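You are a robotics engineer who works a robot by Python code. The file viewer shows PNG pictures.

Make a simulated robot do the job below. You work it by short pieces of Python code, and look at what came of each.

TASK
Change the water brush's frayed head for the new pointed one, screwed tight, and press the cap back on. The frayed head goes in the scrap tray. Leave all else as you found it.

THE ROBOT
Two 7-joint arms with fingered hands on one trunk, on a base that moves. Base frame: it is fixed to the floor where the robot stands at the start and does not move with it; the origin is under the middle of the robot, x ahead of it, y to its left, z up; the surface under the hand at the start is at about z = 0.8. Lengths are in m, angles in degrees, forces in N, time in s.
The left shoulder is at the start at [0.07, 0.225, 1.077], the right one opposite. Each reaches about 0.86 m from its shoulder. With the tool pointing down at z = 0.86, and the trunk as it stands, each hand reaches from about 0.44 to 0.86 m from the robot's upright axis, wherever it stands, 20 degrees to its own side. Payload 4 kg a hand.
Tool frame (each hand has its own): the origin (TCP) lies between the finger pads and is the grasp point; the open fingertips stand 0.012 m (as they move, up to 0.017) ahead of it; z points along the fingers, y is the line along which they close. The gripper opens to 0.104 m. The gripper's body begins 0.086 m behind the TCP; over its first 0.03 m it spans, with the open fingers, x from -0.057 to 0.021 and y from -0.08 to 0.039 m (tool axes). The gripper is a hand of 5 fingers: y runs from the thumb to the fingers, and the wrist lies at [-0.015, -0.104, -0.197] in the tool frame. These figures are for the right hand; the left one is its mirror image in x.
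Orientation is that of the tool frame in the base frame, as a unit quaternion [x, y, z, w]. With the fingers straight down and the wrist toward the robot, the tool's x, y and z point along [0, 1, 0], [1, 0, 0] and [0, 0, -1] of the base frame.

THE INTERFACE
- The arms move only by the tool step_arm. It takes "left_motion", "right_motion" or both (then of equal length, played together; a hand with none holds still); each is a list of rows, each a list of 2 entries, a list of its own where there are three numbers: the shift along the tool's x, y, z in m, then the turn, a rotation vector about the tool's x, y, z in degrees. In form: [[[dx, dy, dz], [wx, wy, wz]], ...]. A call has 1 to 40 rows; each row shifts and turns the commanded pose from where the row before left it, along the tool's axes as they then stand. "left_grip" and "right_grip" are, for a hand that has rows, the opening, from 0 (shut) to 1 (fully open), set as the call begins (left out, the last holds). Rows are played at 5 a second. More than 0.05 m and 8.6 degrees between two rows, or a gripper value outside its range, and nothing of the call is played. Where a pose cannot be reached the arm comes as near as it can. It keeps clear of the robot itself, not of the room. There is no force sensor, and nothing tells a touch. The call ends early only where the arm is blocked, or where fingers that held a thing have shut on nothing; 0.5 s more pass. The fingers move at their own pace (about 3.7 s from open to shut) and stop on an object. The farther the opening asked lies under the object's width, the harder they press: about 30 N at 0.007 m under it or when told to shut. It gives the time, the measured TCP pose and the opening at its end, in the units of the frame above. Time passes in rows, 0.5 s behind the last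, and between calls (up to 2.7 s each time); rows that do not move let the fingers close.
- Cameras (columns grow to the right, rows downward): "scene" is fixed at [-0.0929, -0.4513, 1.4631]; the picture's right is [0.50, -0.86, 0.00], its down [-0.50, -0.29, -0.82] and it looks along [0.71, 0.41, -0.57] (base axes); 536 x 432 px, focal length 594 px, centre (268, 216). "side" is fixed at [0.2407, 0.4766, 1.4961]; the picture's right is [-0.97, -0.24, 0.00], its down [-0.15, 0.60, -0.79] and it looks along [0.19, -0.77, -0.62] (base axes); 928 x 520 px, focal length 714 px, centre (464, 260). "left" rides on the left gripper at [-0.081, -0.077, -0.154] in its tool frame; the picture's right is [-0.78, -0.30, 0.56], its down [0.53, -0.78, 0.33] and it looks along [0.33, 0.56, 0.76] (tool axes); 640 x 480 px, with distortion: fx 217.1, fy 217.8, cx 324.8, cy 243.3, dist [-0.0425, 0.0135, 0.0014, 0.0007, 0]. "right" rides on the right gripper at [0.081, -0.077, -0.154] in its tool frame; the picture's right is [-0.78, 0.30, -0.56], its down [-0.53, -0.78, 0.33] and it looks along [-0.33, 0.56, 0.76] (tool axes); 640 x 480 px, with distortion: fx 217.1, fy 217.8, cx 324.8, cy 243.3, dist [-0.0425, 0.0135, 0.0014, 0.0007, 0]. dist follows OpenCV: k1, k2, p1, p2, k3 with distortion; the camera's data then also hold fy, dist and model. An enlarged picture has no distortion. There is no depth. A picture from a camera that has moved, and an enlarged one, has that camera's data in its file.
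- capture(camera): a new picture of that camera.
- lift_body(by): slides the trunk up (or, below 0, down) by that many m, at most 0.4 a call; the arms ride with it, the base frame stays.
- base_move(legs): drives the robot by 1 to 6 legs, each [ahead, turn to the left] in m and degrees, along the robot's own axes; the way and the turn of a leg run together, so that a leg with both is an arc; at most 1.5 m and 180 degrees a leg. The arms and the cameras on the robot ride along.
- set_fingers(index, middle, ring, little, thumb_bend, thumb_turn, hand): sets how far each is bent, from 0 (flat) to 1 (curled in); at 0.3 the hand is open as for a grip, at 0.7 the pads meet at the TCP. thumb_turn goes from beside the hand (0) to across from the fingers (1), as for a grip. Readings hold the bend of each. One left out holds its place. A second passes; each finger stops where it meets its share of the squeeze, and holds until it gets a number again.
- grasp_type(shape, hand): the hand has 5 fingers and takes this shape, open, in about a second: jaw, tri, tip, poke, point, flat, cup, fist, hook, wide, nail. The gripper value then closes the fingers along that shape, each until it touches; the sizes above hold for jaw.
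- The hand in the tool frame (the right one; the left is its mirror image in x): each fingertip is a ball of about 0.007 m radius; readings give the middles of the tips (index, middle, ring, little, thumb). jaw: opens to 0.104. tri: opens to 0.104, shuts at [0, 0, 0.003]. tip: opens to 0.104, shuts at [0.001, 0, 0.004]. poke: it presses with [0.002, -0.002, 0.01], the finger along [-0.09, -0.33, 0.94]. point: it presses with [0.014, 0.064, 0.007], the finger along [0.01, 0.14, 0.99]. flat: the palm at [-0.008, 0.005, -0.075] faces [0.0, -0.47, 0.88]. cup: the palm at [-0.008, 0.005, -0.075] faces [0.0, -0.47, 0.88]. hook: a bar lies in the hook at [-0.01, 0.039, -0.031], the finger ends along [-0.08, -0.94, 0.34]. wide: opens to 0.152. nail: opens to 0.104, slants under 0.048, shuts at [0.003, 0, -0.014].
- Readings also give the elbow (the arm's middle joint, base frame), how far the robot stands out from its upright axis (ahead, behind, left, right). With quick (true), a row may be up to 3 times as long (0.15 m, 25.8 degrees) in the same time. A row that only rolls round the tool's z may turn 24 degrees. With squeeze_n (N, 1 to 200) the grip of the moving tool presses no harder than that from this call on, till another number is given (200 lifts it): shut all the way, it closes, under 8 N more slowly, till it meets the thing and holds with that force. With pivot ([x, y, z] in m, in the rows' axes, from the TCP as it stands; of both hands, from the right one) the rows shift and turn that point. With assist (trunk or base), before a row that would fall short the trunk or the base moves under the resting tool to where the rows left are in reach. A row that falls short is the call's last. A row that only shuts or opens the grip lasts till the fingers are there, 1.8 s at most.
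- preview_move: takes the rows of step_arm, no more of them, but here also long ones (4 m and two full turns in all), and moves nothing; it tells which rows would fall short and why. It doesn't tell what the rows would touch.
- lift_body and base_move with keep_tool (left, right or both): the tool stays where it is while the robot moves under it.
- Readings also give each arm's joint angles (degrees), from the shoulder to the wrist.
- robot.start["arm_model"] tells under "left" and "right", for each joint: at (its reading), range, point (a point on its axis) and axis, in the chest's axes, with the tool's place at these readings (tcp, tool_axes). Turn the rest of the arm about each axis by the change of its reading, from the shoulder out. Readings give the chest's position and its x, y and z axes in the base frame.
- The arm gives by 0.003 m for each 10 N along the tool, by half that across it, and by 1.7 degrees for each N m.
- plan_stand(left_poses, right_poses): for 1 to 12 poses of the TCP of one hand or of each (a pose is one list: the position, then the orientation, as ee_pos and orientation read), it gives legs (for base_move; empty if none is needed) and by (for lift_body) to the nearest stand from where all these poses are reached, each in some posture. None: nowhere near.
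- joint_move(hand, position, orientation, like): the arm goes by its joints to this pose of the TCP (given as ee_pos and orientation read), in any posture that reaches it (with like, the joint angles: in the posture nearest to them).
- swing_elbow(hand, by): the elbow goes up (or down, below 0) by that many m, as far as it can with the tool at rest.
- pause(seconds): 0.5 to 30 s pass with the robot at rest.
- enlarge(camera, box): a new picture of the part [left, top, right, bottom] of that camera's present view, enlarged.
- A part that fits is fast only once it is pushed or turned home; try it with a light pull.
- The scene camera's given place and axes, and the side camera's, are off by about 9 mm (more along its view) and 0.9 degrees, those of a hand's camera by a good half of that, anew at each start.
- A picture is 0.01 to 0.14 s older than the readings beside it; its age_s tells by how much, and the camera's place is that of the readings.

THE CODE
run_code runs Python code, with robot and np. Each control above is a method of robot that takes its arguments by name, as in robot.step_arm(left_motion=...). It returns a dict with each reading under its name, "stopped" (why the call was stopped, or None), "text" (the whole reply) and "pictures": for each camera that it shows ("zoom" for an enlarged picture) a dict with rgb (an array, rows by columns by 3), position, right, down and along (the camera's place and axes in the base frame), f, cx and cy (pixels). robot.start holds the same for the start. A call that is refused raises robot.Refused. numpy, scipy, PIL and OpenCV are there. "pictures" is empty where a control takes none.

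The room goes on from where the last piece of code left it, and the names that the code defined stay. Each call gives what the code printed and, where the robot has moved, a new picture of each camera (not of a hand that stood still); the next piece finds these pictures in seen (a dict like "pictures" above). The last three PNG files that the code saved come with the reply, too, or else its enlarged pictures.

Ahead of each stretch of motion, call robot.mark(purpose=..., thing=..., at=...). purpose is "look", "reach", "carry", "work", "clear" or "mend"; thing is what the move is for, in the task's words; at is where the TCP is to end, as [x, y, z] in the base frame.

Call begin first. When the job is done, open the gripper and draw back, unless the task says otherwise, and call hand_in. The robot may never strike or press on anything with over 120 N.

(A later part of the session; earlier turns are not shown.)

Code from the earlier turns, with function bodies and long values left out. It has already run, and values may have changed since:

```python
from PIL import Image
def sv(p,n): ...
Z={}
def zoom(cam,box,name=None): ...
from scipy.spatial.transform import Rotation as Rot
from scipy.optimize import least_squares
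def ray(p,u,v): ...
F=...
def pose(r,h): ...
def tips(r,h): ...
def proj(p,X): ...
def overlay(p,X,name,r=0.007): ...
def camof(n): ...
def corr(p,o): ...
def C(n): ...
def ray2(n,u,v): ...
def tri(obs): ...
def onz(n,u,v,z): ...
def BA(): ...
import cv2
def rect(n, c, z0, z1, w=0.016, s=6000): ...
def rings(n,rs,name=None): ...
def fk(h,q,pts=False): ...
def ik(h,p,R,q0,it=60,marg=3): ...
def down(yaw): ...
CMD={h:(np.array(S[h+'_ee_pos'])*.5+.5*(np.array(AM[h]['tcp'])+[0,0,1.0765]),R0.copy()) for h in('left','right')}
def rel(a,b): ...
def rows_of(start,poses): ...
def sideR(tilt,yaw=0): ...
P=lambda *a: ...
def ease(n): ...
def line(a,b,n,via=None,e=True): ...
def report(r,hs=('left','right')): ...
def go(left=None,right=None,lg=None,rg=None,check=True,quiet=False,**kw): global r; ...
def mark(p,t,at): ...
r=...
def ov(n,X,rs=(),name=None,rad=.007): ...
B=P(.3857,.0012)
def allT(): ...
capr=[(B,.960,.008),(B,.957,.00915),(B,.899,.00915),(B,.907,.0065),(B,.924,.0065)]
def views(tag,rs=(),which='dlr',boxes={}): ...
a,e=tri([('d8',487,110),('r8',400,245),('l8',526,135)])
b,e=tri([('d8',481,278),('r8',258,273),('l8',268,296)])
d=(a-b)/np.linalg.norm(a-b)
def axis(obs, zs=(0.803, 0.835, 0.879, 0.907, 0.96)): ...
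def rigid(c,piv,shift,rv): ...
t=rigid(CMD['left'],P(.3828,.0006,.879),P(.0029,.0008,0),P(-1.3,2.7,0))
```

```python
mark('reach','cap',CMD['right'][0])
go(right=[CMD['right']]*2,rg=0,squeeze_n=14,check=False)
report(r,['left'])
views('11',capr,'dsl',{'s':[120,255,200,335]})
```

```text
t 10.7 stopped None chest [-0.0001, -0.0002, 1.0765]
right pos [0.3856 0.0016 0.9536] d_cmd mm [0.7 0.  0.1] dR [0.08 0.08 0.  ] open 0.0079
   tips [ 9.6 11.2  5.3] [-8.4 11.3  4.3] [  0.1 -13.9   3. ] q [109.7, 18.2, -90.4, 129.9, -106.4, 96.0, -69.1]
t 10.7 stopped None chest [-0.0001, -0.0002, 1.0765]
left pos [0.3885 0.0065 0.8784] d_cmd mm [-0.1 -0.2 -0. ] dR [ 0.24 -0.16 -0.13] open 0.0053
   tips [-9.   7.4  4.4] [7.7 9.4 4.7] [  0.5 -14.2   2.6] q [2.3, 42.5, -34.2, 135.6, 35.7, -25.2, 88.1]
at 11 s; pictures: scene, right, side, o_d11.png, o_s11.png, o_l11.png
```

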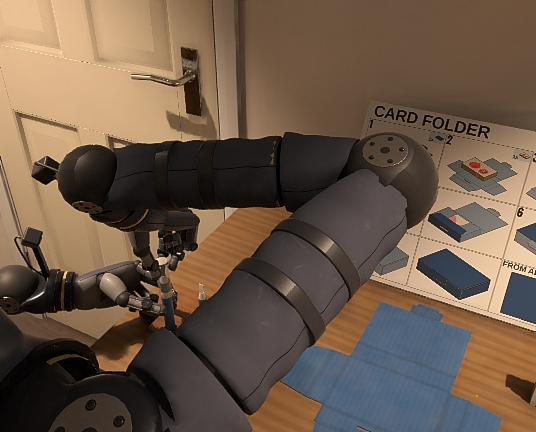

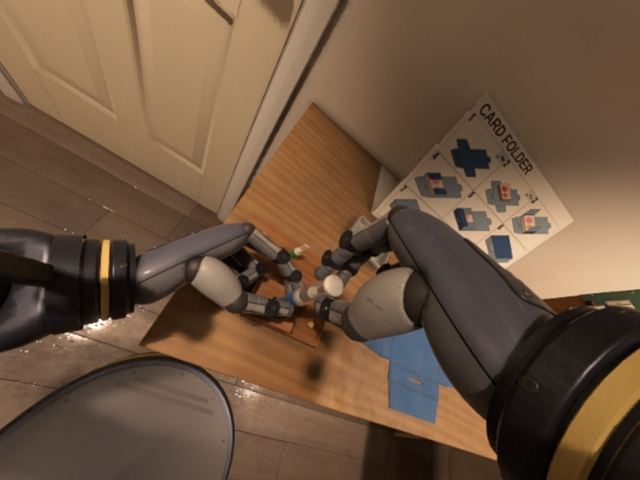

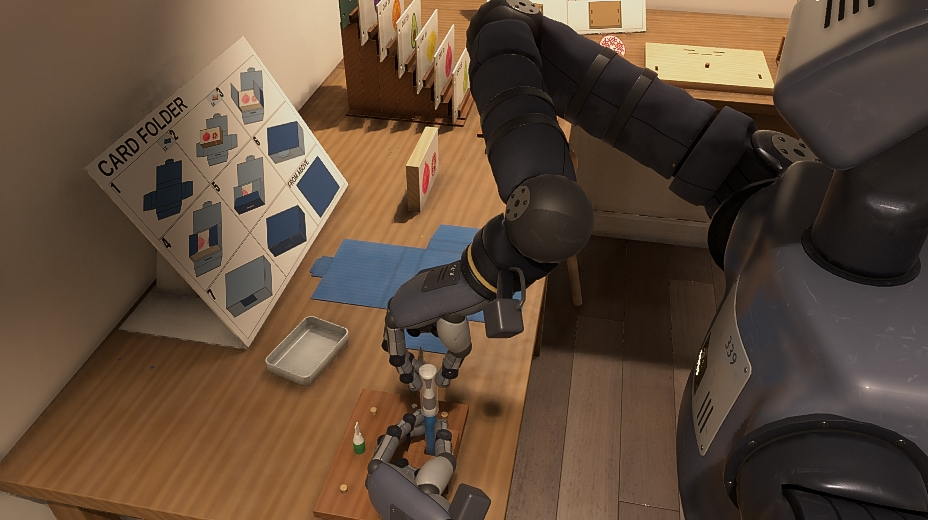

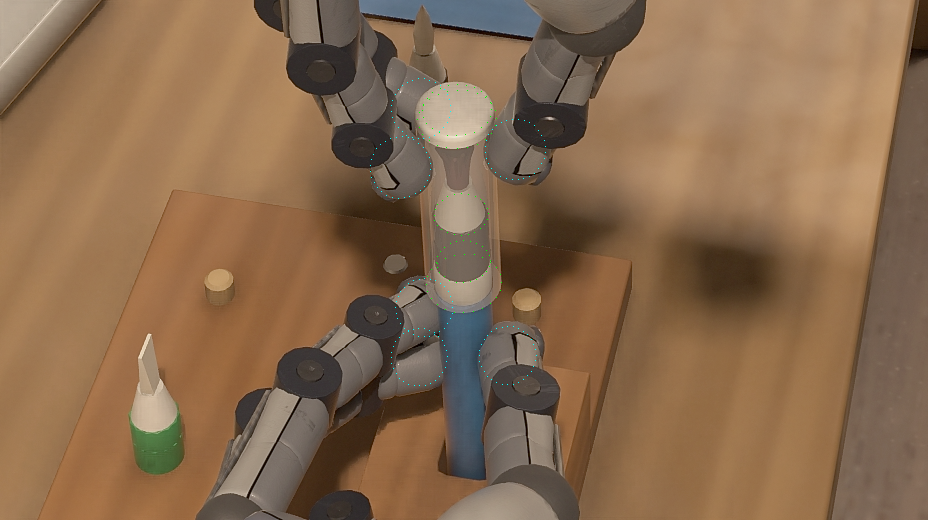

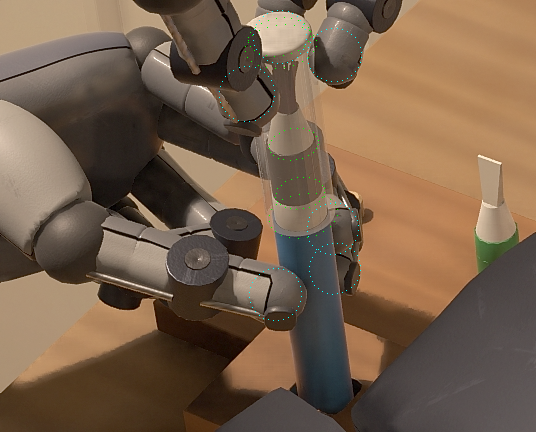

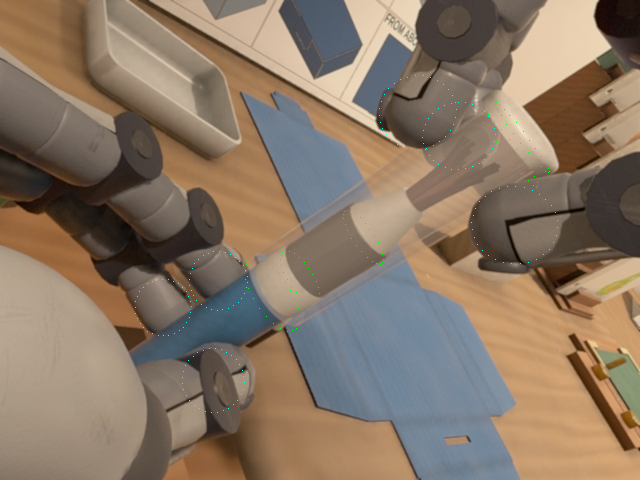

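```python
Z['r11']=robot.enlarge(camera='right',box=[240,235,390,350])['pictures']['zoom']
CAPHOME=CMD['right']
def up(c,dz): return (c[0]+P(0,0,dz),c[1])
t=up(CAPHOME,.016)
mark('work','cap, pull it off',t[0])
go(right=line(CMD['right'],t,6))
report(r,['left'])
views('12',capr,'dsl',{'s':[120,245,200,335]})
```

```text
t 12.3 stopped None chest [-0.0002, -0.0002, 1.0765]
right pos [ 0.3863 -0.0001  0.9707] d_cmd mm [ 1.4 -1.7  1.2] dR [0.08 0.08 0.  ] open 0.0074
   tips [ 9.4 10.7  5.3] [-8.9  9.9  2.9] [  0.5 -11.5   2.8] q [111.3, 18.6, -88.4, 129.0, -103.8, 96.6, -70.6]
t 12.3 stopped None chest [-0.0002, -0.0002, 1.0765]
left pos [0.3883 0.0063 0.8783] d_cmd mm [-0.3 -0.4 -0.1] dR [ 0.24 -0.16 -0.13] open 0.0053
   tips [-9.   7.4  4.4] [7.7 9.4 4.7] [  0.5 -14.2   2.6] q [2.3, 42.5, -34.3, 135.6, 35.7, -25.1, 88.1]
at 12 s; pictures: scene, right, side, o_d12.png, o_s12.png, o_l12.png
```

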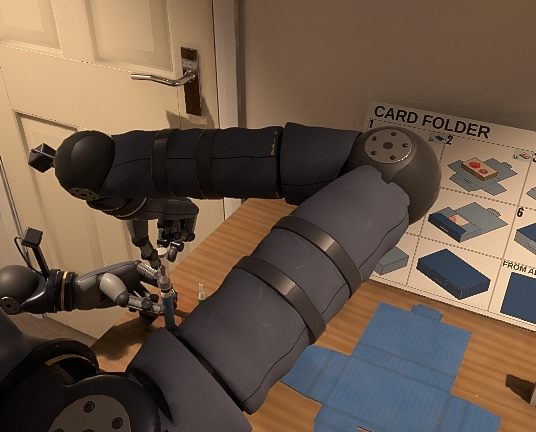

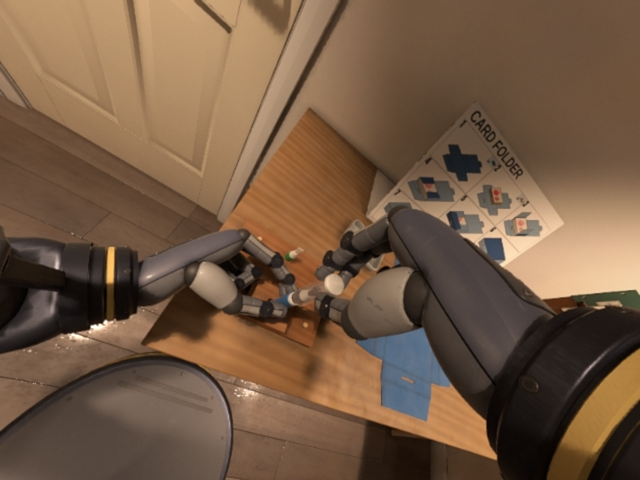

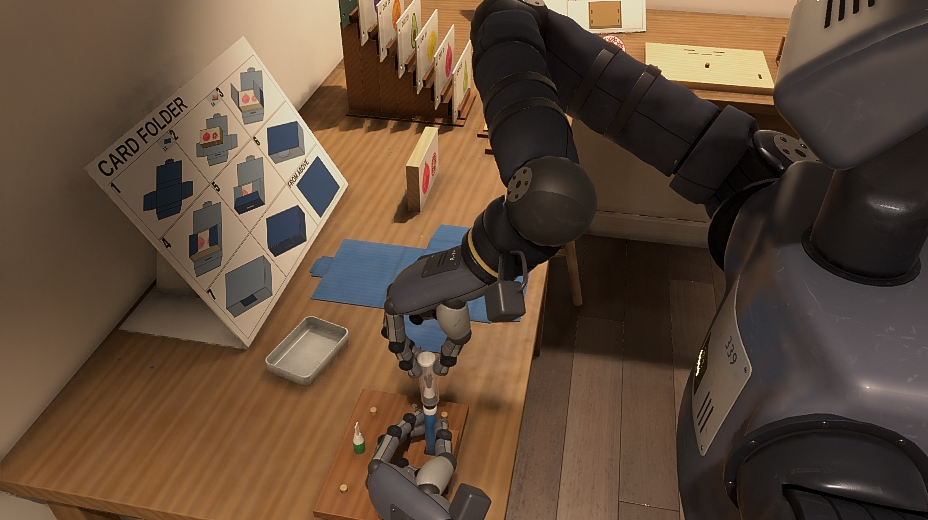

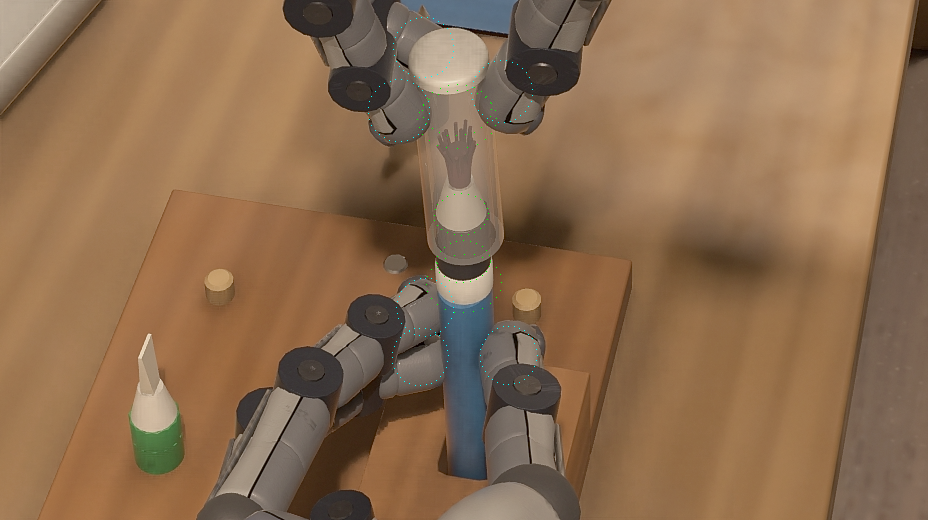

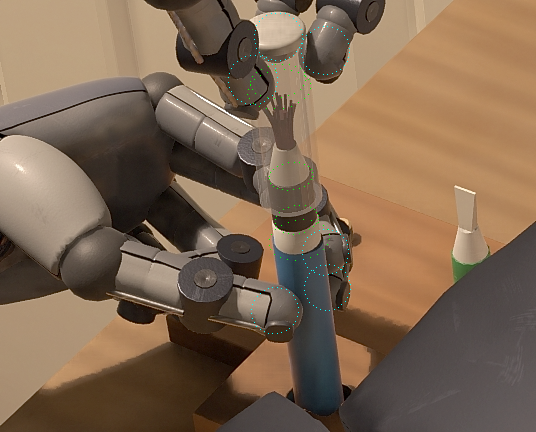

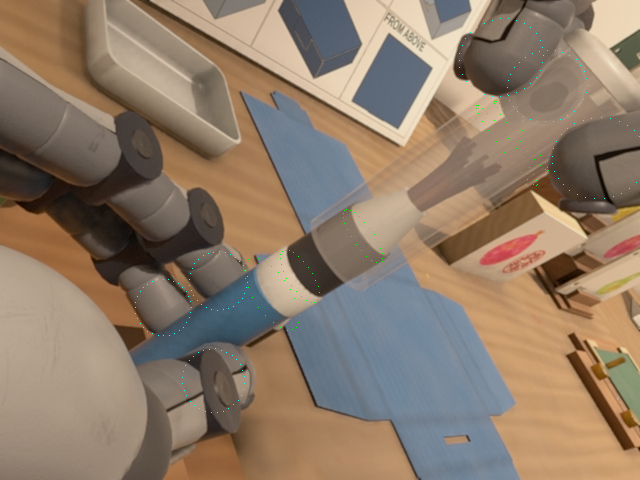

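```python
from scipy.interpolate import BSpline
def spline(a,vias,b,n,rot=(0,1)):
    pts=np.array([a[0]]+list(vias)+[b[0]]);k=min(2,len(pts)-1);m=len(pts)
    kn=np.r_[[0]*k,np.linspace(0,1,m-k+1),[1]*k];c=BSpline(kn,pts,k)(np.linspace(0,1,600))
    s=np.r_[0,np.cumsum(np.linalg.norm(np.diff(c,axis=0),axis=1))];s/=s[-1]
    tt=np.arange(1,n+1)/n;ts=.25*tt+.75*(3*tt**2-2*tt**3)
    rv=Rot.from_matrix(a[1].T@b[1]).as_rotvec()
    return [(np.array([np.interp(t,s,c[:,i]) for i in range(3)]),a[1]@Rot.from_rotvec(rv*np.clip((u-rot[0])/(rot[1]-rot[0]),0,1)).as_matrix()) for t,u in zip(ts,tt)]
PEG=tri(F['pegB'][:2])[0];print(PEG)
c=CMD['right'];dxy=P(PEG[0]-.3857,PEG[1]-.0014,0)
t=(CAPHOME[0]+dxy+P(0,0,.8235-.8995),c[1])
mark('carry','cap, to its peg',t[0]-P(0,0,.012))
path=spline(c,[P(*c[0][:2],1.0),P(*c[0][:2],1.033),P(*t[0][:2],1.033),P(*t[0][:2],.97)],t,16)
print(np.array([p[0] for p in path]))
go(right=path)
pr=[(PEG[:2],.8235,.00915),(PEG[:2],.8235+.0605,.008),(PEG[:2],.8172,.003)]
views('13',pr,'drl',{'d':[375,340,515,440],'r':[255,240,385,345],'l':[300,230,420,340]})
```

```text
[ 0.3876 -0.0635  0.8169]
[[ 0.3849  0.0016  0.9758]
 [ 0.3849  0.0016  0.9862]
 [ 0.3849  0.0016  1.0001]
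 [ 0.3849  0.0016  1.0169]
 [ 0.3852 -0.01    1.0303]
 [ 0.3858 -0.0305  1.033 ]
 [ 0.3865 -0.0516  1.028 ]
 [ 0.3868 -0.0628  1.0092]
 [ 0.3868 -0.0633  0.9867]
 [ 0.3868 -0.0633  0.9647]
 [ 0.3868 -0.0633  0.9439]
 [ 0.3868 -0.0633  0.9249]
 [ 0.3868 -0.0633  0.9081]
 [ 0.3868 -0.0633  0.8942]
 [ 0.3868 -0.0633  0.8838]
 [ 0.3868 -0.0633  0.8775]]
t 16.0 stopped None chest [-0.0001, -0.0003, 1.0763]
right pos [ 0.3883 -0.0633  0.8777] d_cmd mm [1.5 0.  0.2] dR [0.08 0.08 0.  ] open 0.0068
   tips [ 8.9 10.3  5.2] [-9.  10.6  4. ] [ -0.4 -12.    3.6] q [99.6, 30.6, -99.1, 139.5, -122.7, 93.4, -70.1]
at 16 s; pictures: scene, right, side, o_d13.png, o_r13.png, o_l13.png
```

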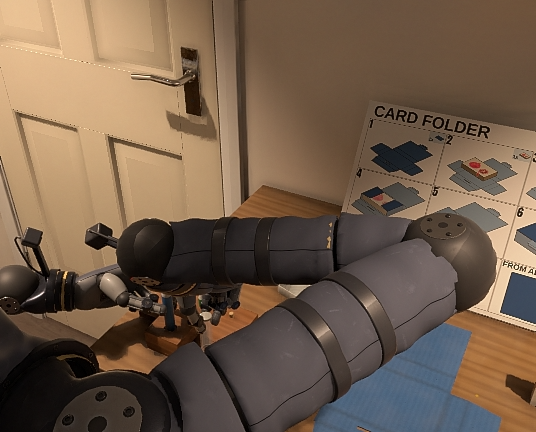

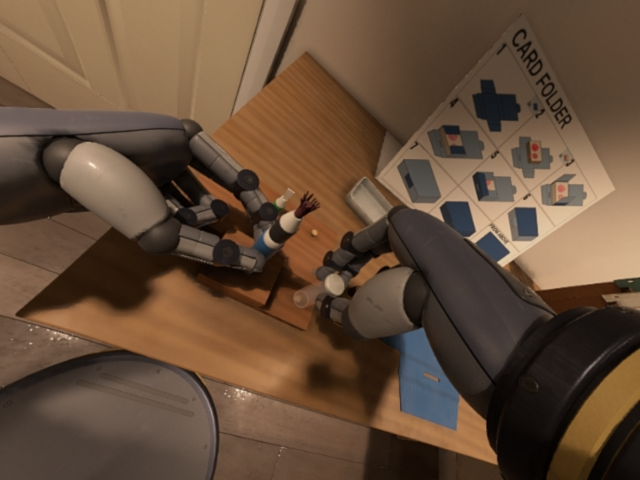

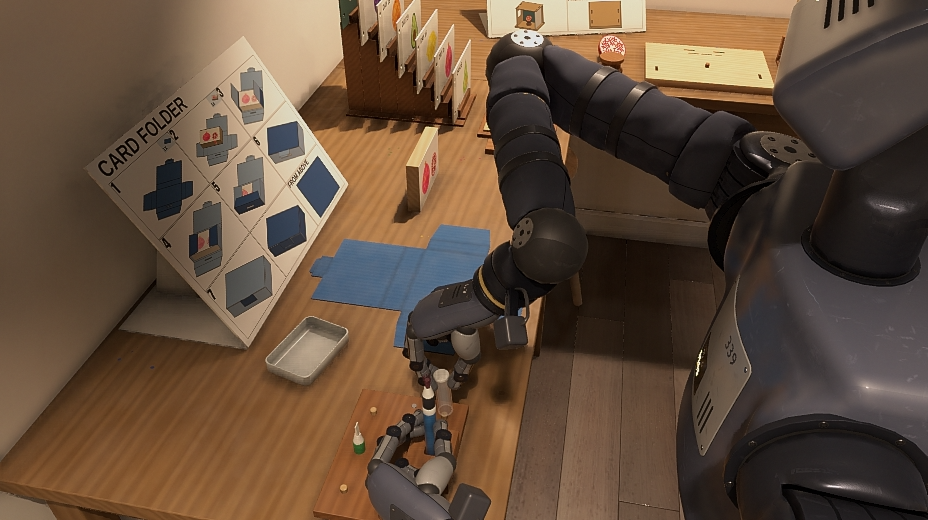

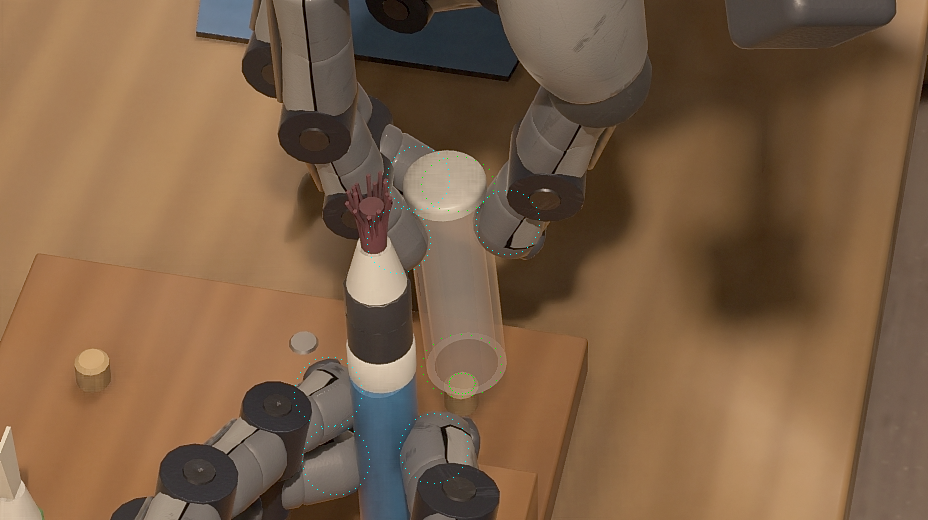

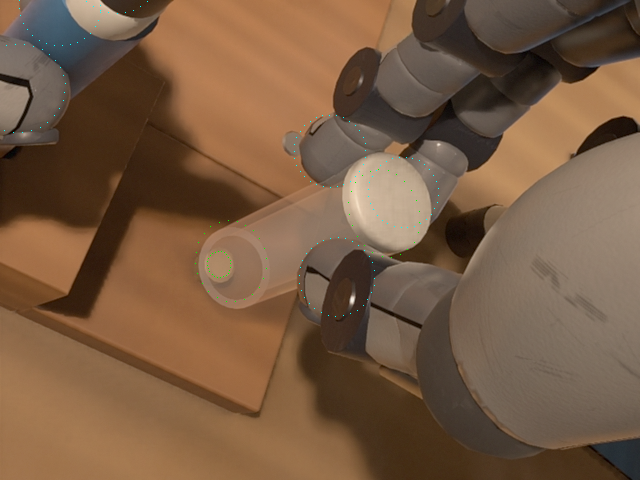

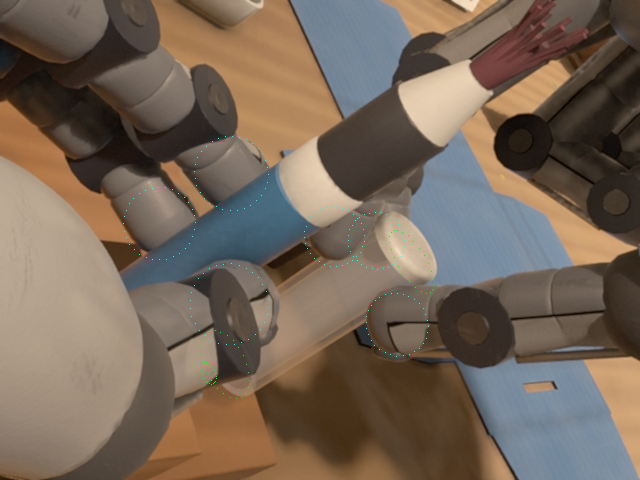

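```python
t=rigid(CMD['right'],P(*PEG[:2],.854),P(0,0,-.0125),P(0,-1.5,0))
mark('carry','cap, onto its peg',t[0])
go(right=line(CMD['right'],t,4))
CAPPEG=t
pr=[(PEG[:2],.811,.00915),(PEG[:2],.811+.0605,.008),(PEG[:2],.8172,.003)]
views('14',pr,'dr',{'d':[375,340,515,440],'r':[255,240,385,345]})
```

```text
t 17.3 stopped None chest [-0.0003, -0.0003, 1.0763]
right pos [ 0.3869 -0.0626  0.8652] d_cmd mm [0.7 0.7 0.2] dR [ 0.24 -0.04  0.  ] open 0.0072
   tips [10.  10.   3.9] [-9.  10.6  4. ] [ -0.4 -12.    3.6] q [98.0, 29.9, -101.4, 140.6, -127.3, 94.1, -67.9]
at 17 s; pictures: scene, right, side, o_d14.png, o_r14.png
```

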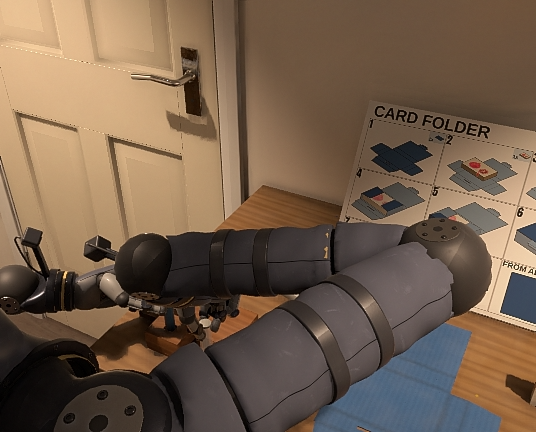

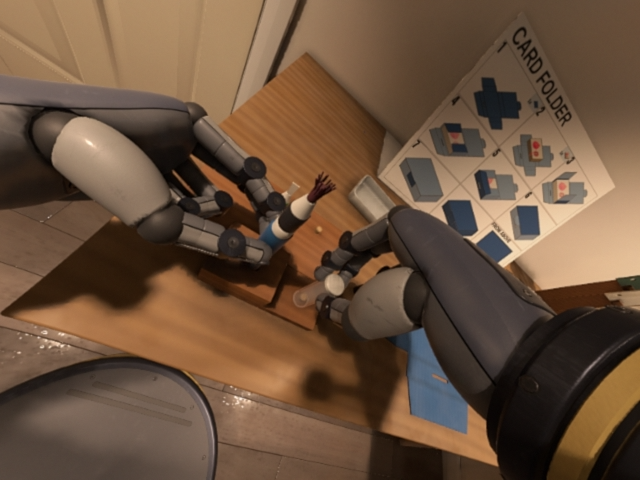

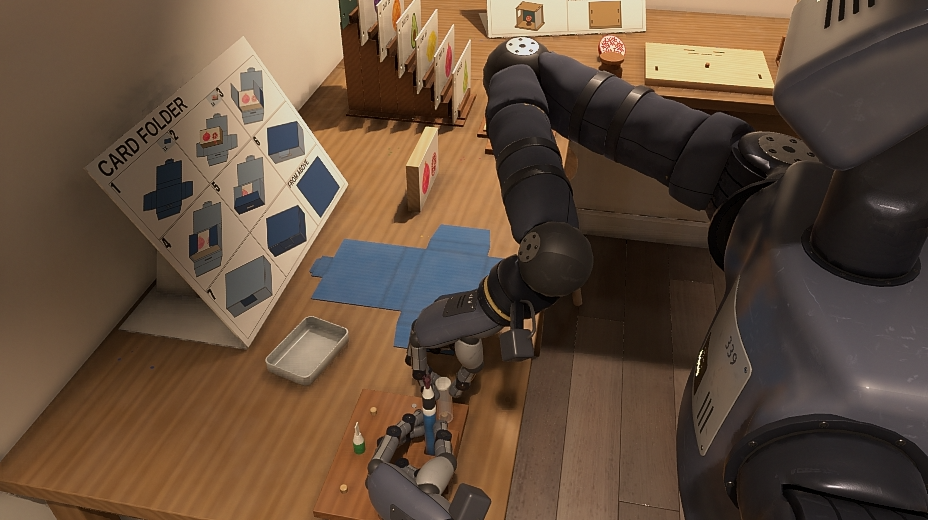

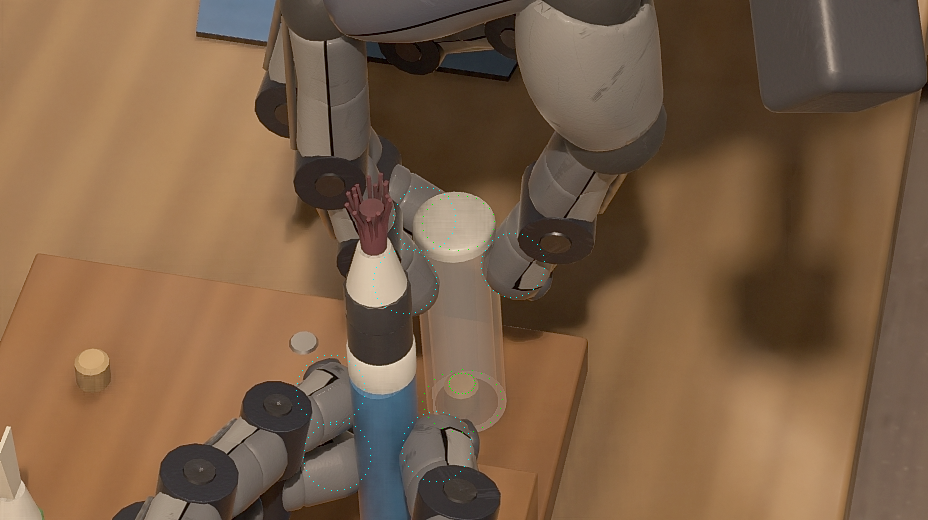

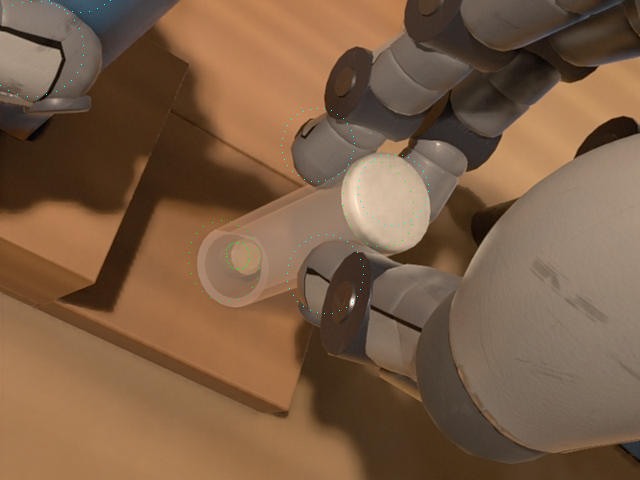

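```python
mark('clear','cap',CMD['right'][0])
go(right=[CMD['right']],rg=.26,check=False)
dR=P(.0006,-.0002,.0002)
CMD['right']=(CMD['right'][0]+dR,CMD['right'][1]);CAPHOME=(CAPHOME[0]+dR,CAPHOME[1]);CAPPEG=(CAPPEG[0]+dR,CAPPEG[1])
x=axis([('d12',461,212),('d12',464,280),('d12',466,310),('s12',289,170),('s12',297,238),('s12',316,385),('d14',374,248),('d14',378,300),('d14',382,365),('d14',384.5,410)],zs=(.835,.9,.917,.936))
def about(c,z,yaw,off=(0,.002)): return (P(c[0],c[1],z)-down(yaw)@P(*off,0),down(yaw))
H=x[:2]+x[2:]*.017
def approach(yaw0,n=36):
    c=CMD['right'];t=about(H,.921,yaw0)
    ps=spline(c,[P(*c[0][:2],.93),P(*c[0][:2],.985),P(*H,.985),P(*H,.96)],t,n)
    k=np.arange(1,n+1);w=np.clip(np.minimum((k-3)/3,(n-3-k)/3),0,1);u=np.cumsum(w)/w.sum()
    rv=Rot.from_matrix(down(0).T@c[1]).as_rotvec()
    return [(p[0],down(yaw0*a)@Rot.from_rotvec(rv*(1-a)).as_matrix()) for p,a in zip(ps,u)]
path=approach(-195,33)
rw=rows_of(CMD['right'],path);print(max(np.linalg.norm(a[1]) for a in rw))
print(robot.preview_move(right_motion=rows_of(CMD['right'],path+[about(H,.921,y) for y in(-150,-105,-60,-15,30,75)]))['text'])
views('15',pr,'d',{'d':[375,340,515,440]})
```

```text
t 18.8 stopped None chest [-0.0002, -0.0003, 1.0763]
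right pos [ 0.3869 -0.0627  0.8653] d_cmd mm [0.7 0.6 0.3] dR [ 0.24 -0.04  0.  ] open 0.027
   tips [10.  21.4  2.9] [-8.9 21.   3.8] [ -0.2 -21.9   3.1] q [98.0, 30.0, -101.4, 140.6, -127.3, 94.1, -67.9]
lean deg [0.8313 0.372 ] res [-0.79 -0.45 -0.46 -0.07  0.1  -0.03  0.45  0.34  0.4   0.5 ]
  z 0.835 [0.3849 0.0014]
  z 0.9 [0.3858 0.0019]
  z 0.917 [0.3861 0.002 ]
  z 0.936 [0.3863 0.0021]
8.125239978101638
every row is in reach
right fingertips at the last pose, as now bent (base frame): [[0.383, 0.022, 0.917], [0.4, 0.018, 0.917], [0.409, -0.012, 0.978], [0.42, -0.017, 0.985], [0.38, -0.022, 0.918]]
at 19 s; pictures: scene, right, side, o_d15.png
```

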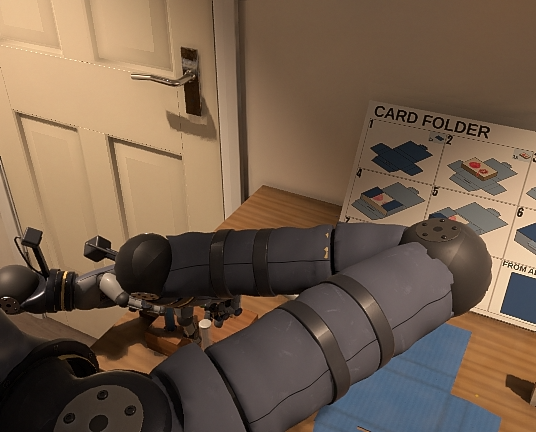

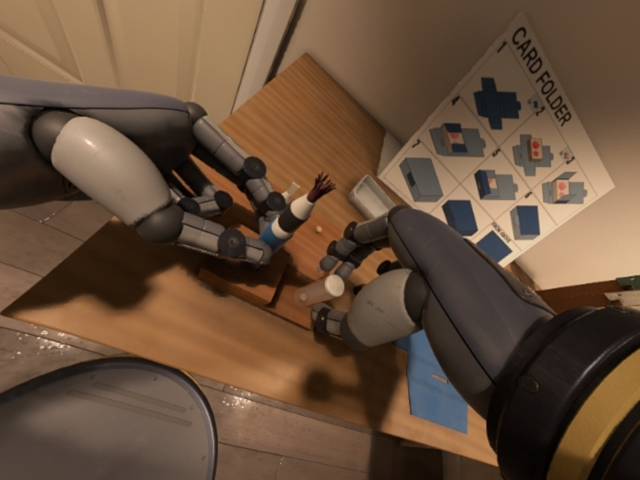

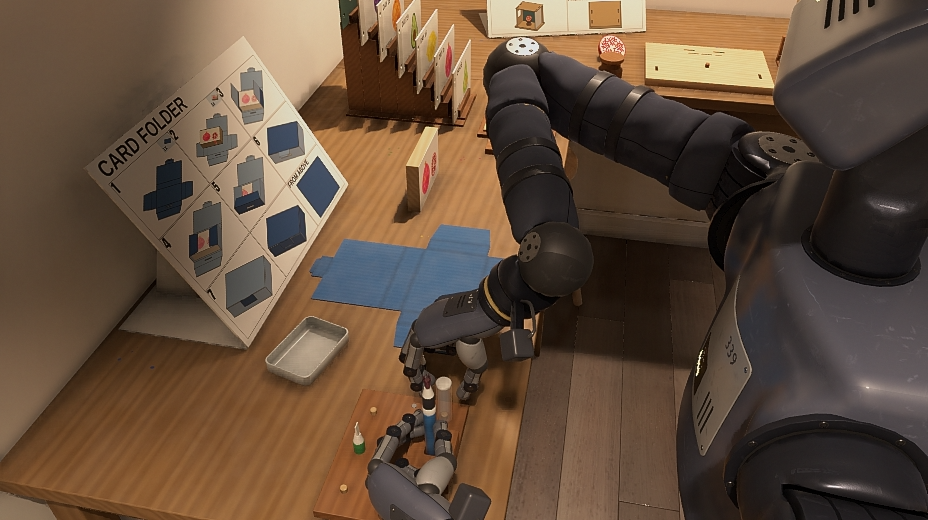

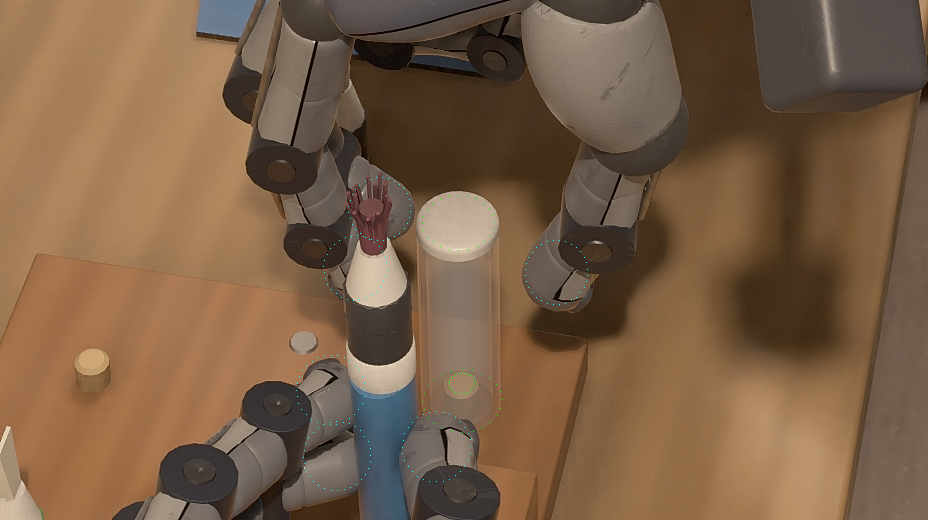

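```python
H=P(.3864,.002)
path=approach(-195,33)
print(np.array([np.r_[p[0]] for p in path])[::3])
mark('reach','frayed head',path[-1][0])
go(right=path)
report(r,['left'])
def headr(c,dz=0): return [(c,.899,.007),(c,.907+dz,.0065),(c,.924+dz,.0065),(c,.935+dz,.003)]
views('16',headr(H),'slr',{'s':[120,245,200,335],'l':[300,200,430,320],'r':[265,235,385,345]})
```

```text
[[ 0.3868 -0.0635  0.8674]
 [ 0.3868 -0.0635  0.8792]
 [ 0.3868 -0.0635  0.8975]
 [ 0.3868 -0.0635  0.9208]
 [ 0.3868 -0.0635  0.9474]
 [ 0.3868 -0.0585  0.9748]
 [ 0.3866 -0.0326  0.985 ]
 [ 0.3864 -0.0056  0.9816]
 [ 0.3866  0.0019  0.9606]
 [ 0.3874  0.0017  0.9405]
 [ 0.3881  0.0016  0.9263]]
t 25.8 stopped None chest [-0.0003, 0.0001, 1.0769]
right pos [0.3883 0.002  0.921 ] d_cmd mm [-0.   0.5  0. ] dR [-0.23  0.11  0.21] open 0.0271
   tips [10.  21.4  2.9] [-8.1 20.2  3.8] [ -0.2 -21.9   3.1] q [118.0, 11.4, -119.3, 91.1, -23.4, 78.2, 70.8]
t 25.8 stopped None chest [-0.0003, 0.0001, 1.0769]
left pos [0.3876 0.0073 0.8804] d_cmd mm [-1.   0.6  2. ] dR [ 0.24 -0.16 -0.13] open 0.0056
   tips [-8.9  9.7  4.7] [9.3 9.1 5.3] [  0.8 -13.2   2.8] q [2.4, 42.5, -34.2, 135.7, 35.8, -25.3, 88.2]
at 26 s; pictures: scene, right, side, o_s16.png, o_l16.png, o_r16.png
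```

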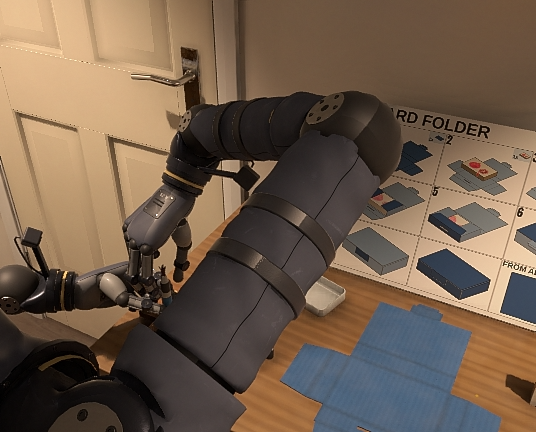

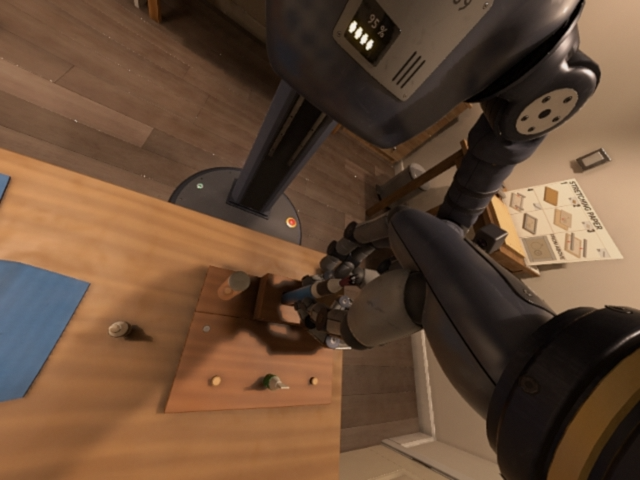

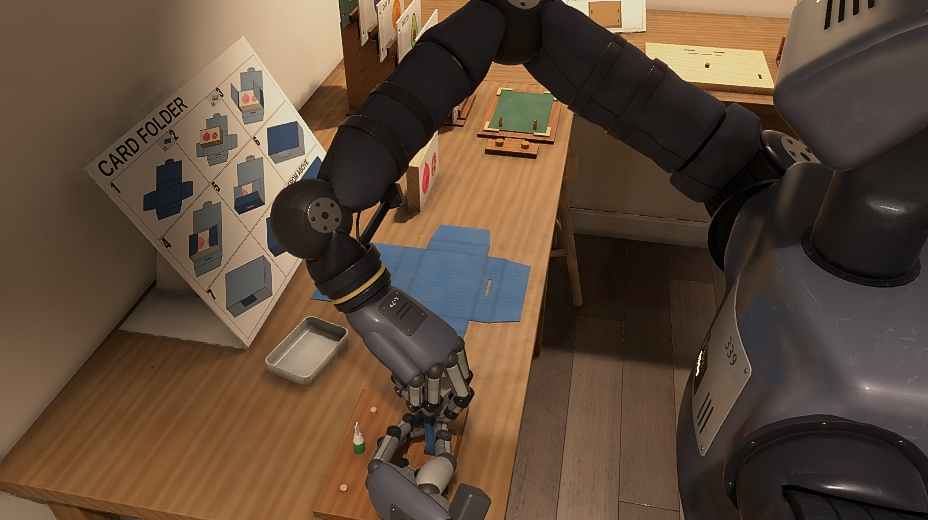

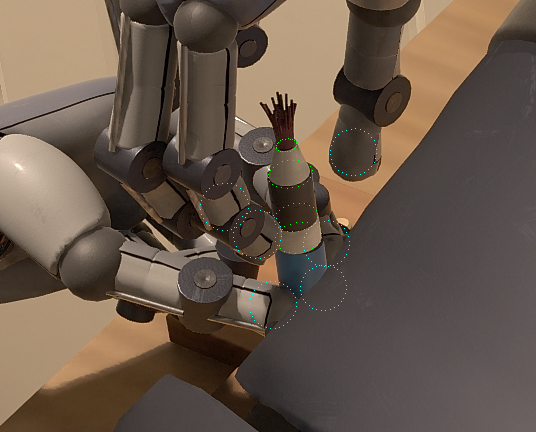

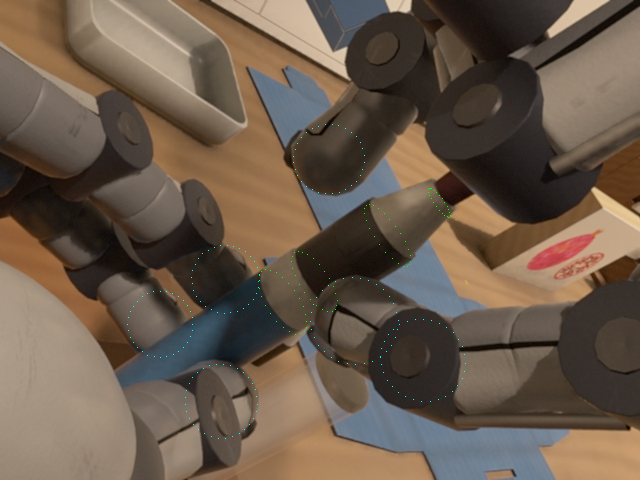

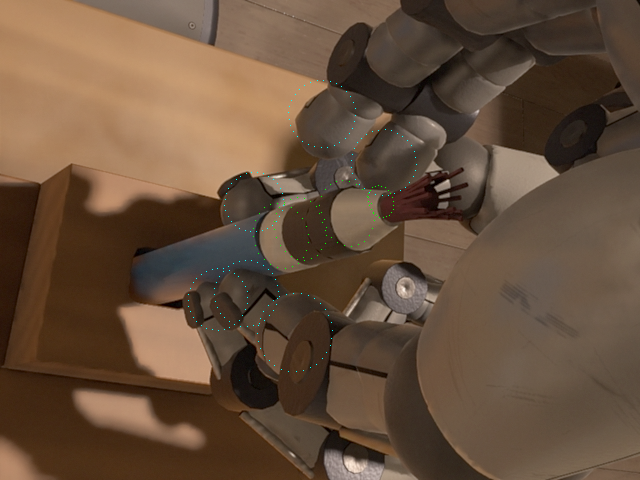

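```python
mark('reach','frayed head',CMD['right'][0])
go(right=[CMD['right']]*2,rg=0,squeeze_n=9,check=False)
BX={'s':[120,245,200,335],'l':[300,200,430,320],'r':[265,235,385,345],'d':[365,345,495,445]}
views('17',headr(H),'slr',BX)
```

```text
t 27.7 stopped None chest [-0.0003, 0.0, 1.0769]
right pos [0.3882 0.002  0.921 ] d_cmd mm [-0.1  0.5  0. ] dR [-0.16  0.02  0.21] open 0.0044
   tips [8.1 9.6 3.8] [-8.4  9.6  4.1] [  0.3 -10.5   3.4] q [118.0, 11.4, -119.3, 91.1, -23.3, 78.2, 70.8]
at 28 s; pictures: scene, right, side, o_s17.png, o_l17.png, o_r17.png
```

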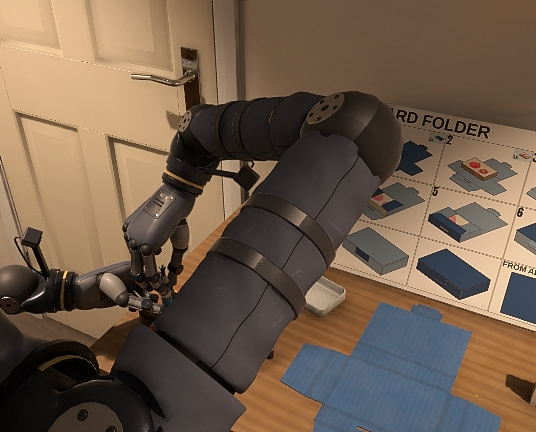

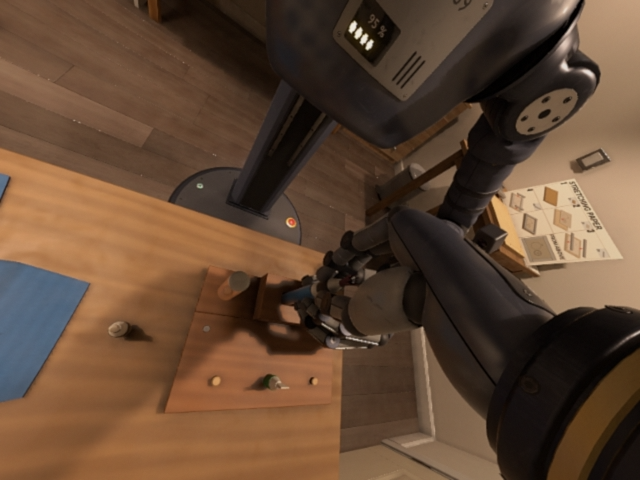

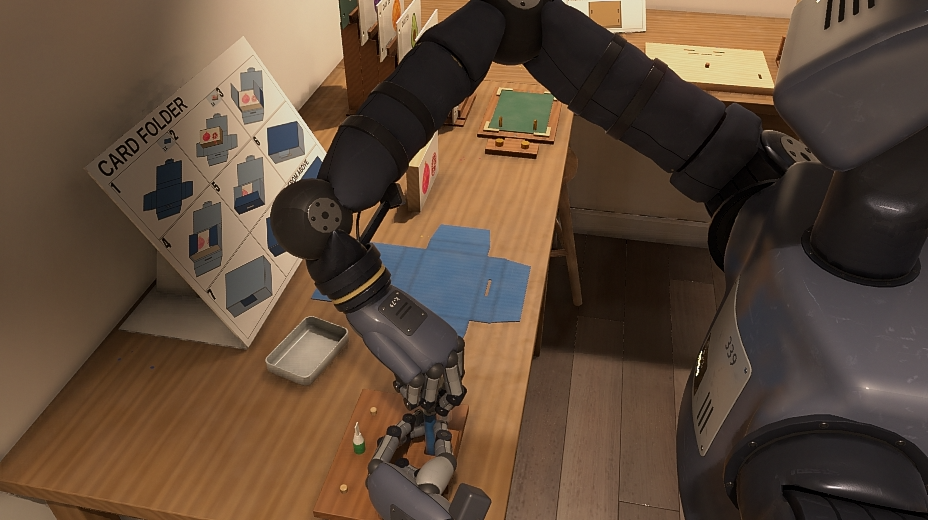

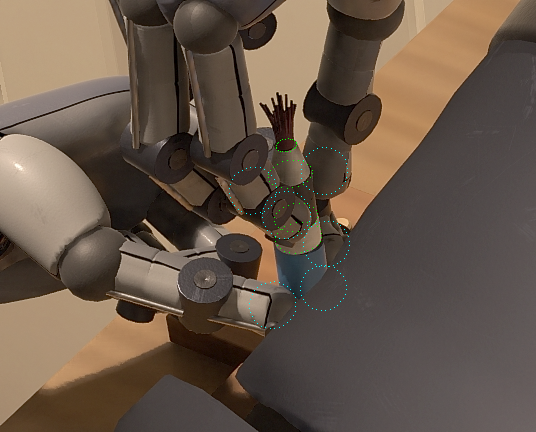

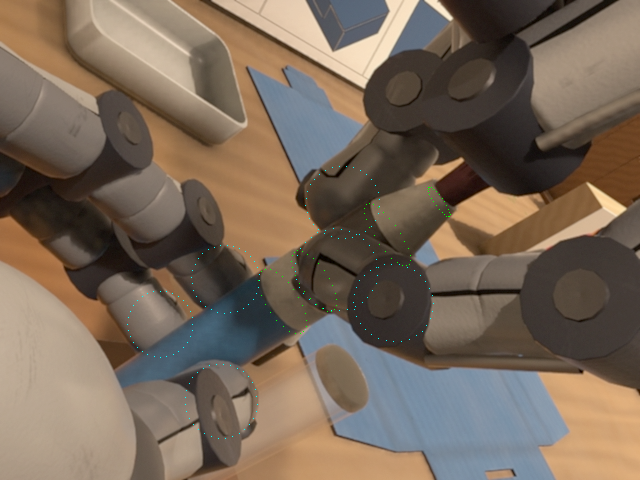

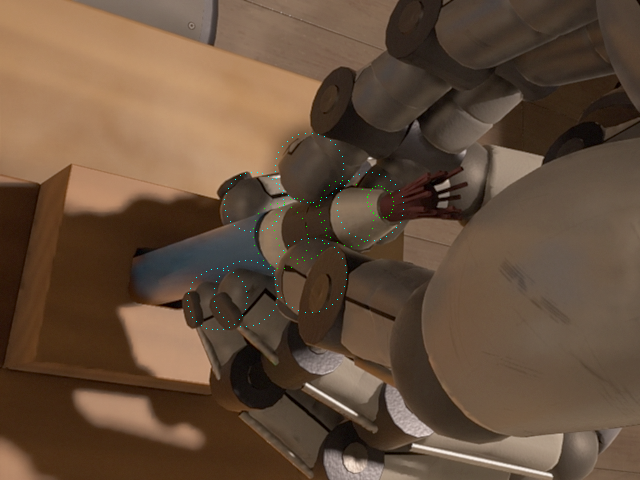

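```python
def turn(c,y0,y1,z0,z1,off=(0,.002),step=8.0):
    n=int(np.ceil(abs(y1-y0)/step))+1
    w=np.ones(n);w[0]=w[-1]=.5;u=np.cumsum(w)/w.sum()
    return [about(c,z0+(z1-z0)*a,y0+(y1-y0)*a,off) for a in u]
path=turn(H,-195,-140,.921,.9213)
mark('work','frayed head, unscrew',path[-1][0])
go(right=path);report(r,['left'])
views('18',headr(H),'slr',BX)
```

```text
t 29.8 stopped None chest [-0.0001, 0.0001, 1.0775]
right pos [0.3886 0.0029 0.9208] d_cmd mm [ 0.7 -0.4 -0.5] dR [0.   0.   0.35] open 0.0045
   tips [ 9.1 12.6  3.8] [-8.9  6.9  3.3] [ 0.8 -9.5  2.7] q [115.2, -0.9, -113.1, 85.5, -40.1, 101.5, 34.5]
t 29.8 stopped None chest [-0.0001, 0.0001, 1.0775]
left pos [0.389  0.0061 0.8791] d_cmd mm [ 0.4 -0.6  0.7] dR [ 0.31 -0.22 -0.08] open 0.0055
   tips [-8.9  9.7  4.7] [9.3 9.1 5.3] [  1.1 -14.7   3. ] q [2.3, 42.2, -34.2, 135.6, 35.5, -25.4, 88.2]
at 30 s; pictures: scene, right, side, o_s18.png, o_l18.png, o_r18.png
```

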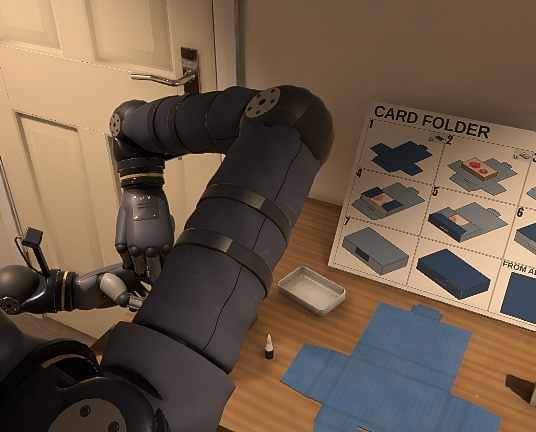

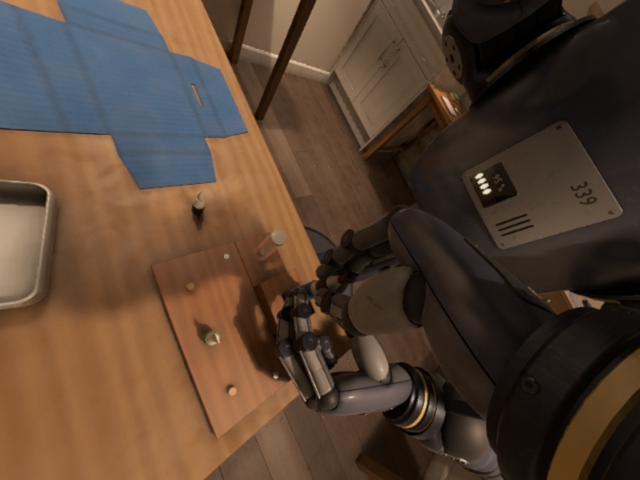

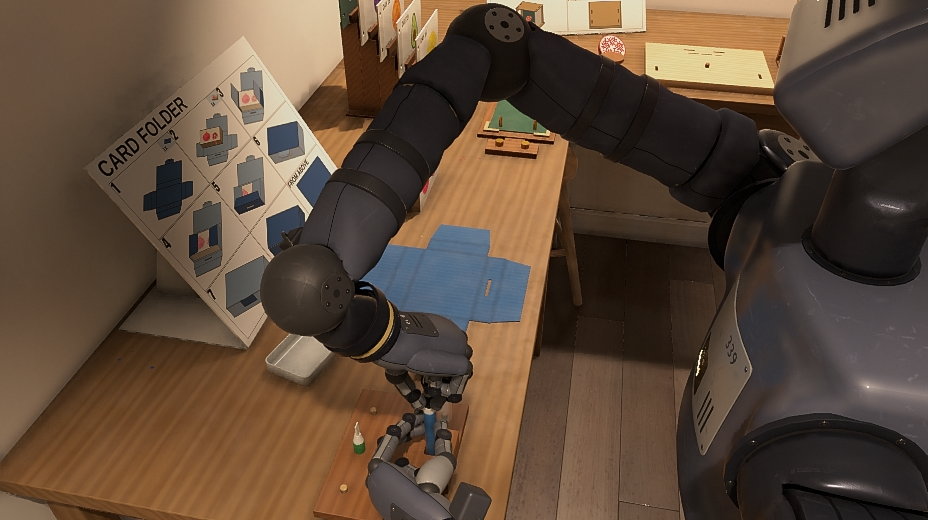

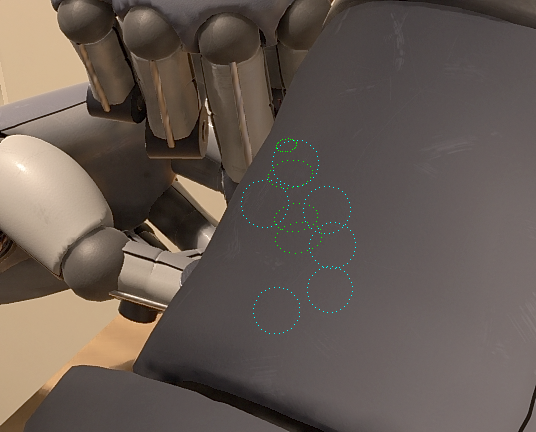

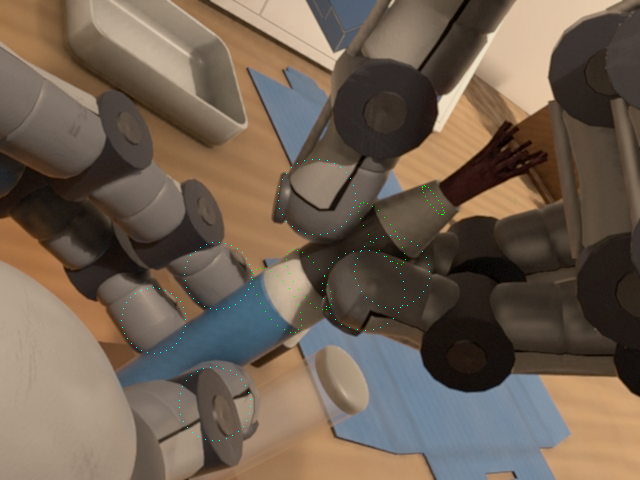

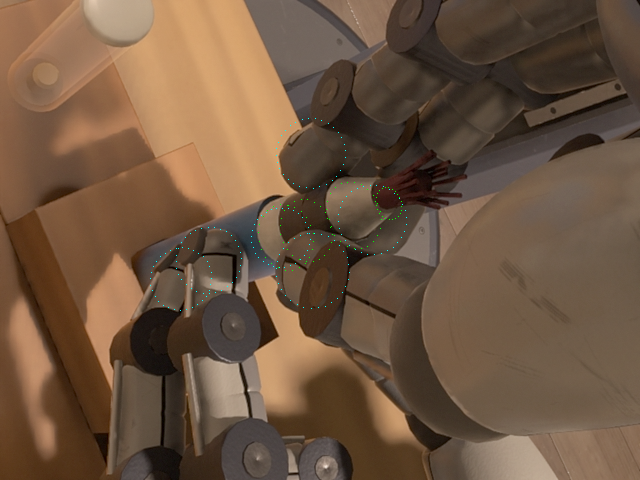

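```python
def camcrop(n,x0,y0,w,h,s=2000):
    # crop in normalised camera coordinates
    p=Z[n];U,V=np.meshgrid(x0+np.arange(int(w*s))/s,y0+np.arange(int(h*s))/s)
    im=cv2.remap(p['rgb'],(p['cx']+p['f']*U).astype(np.float32),(p['cy']+p['f']*V).astype(np.float32),cv2.INTER_CUBIC)
    return np.clip(255*(im/255.)**0.6,0,255).astype(np.uint8)
def nrm(n,u,v): p=Z[n];return (u-p['cx'])/p['f'],(v-p['cy'])/p['f']
a=nrm('l18',240,90);b=nrm('r18',250,120)
top=np.hstack([camcrop(n,*a,.36,.28,1200) for n in('l12','l13','l18')])
bot=np.hstack([camcrop(n,*b,.24,.18,1800) for n in('r16','r17','r18')])
w=min(top.shape[1],bot.shape[1]);Image.fromarray(np.vstack([top[:,:w],bot[:,:w]])).save('o1.png')
```

```text
at 30 s; pictures: o1.png
```

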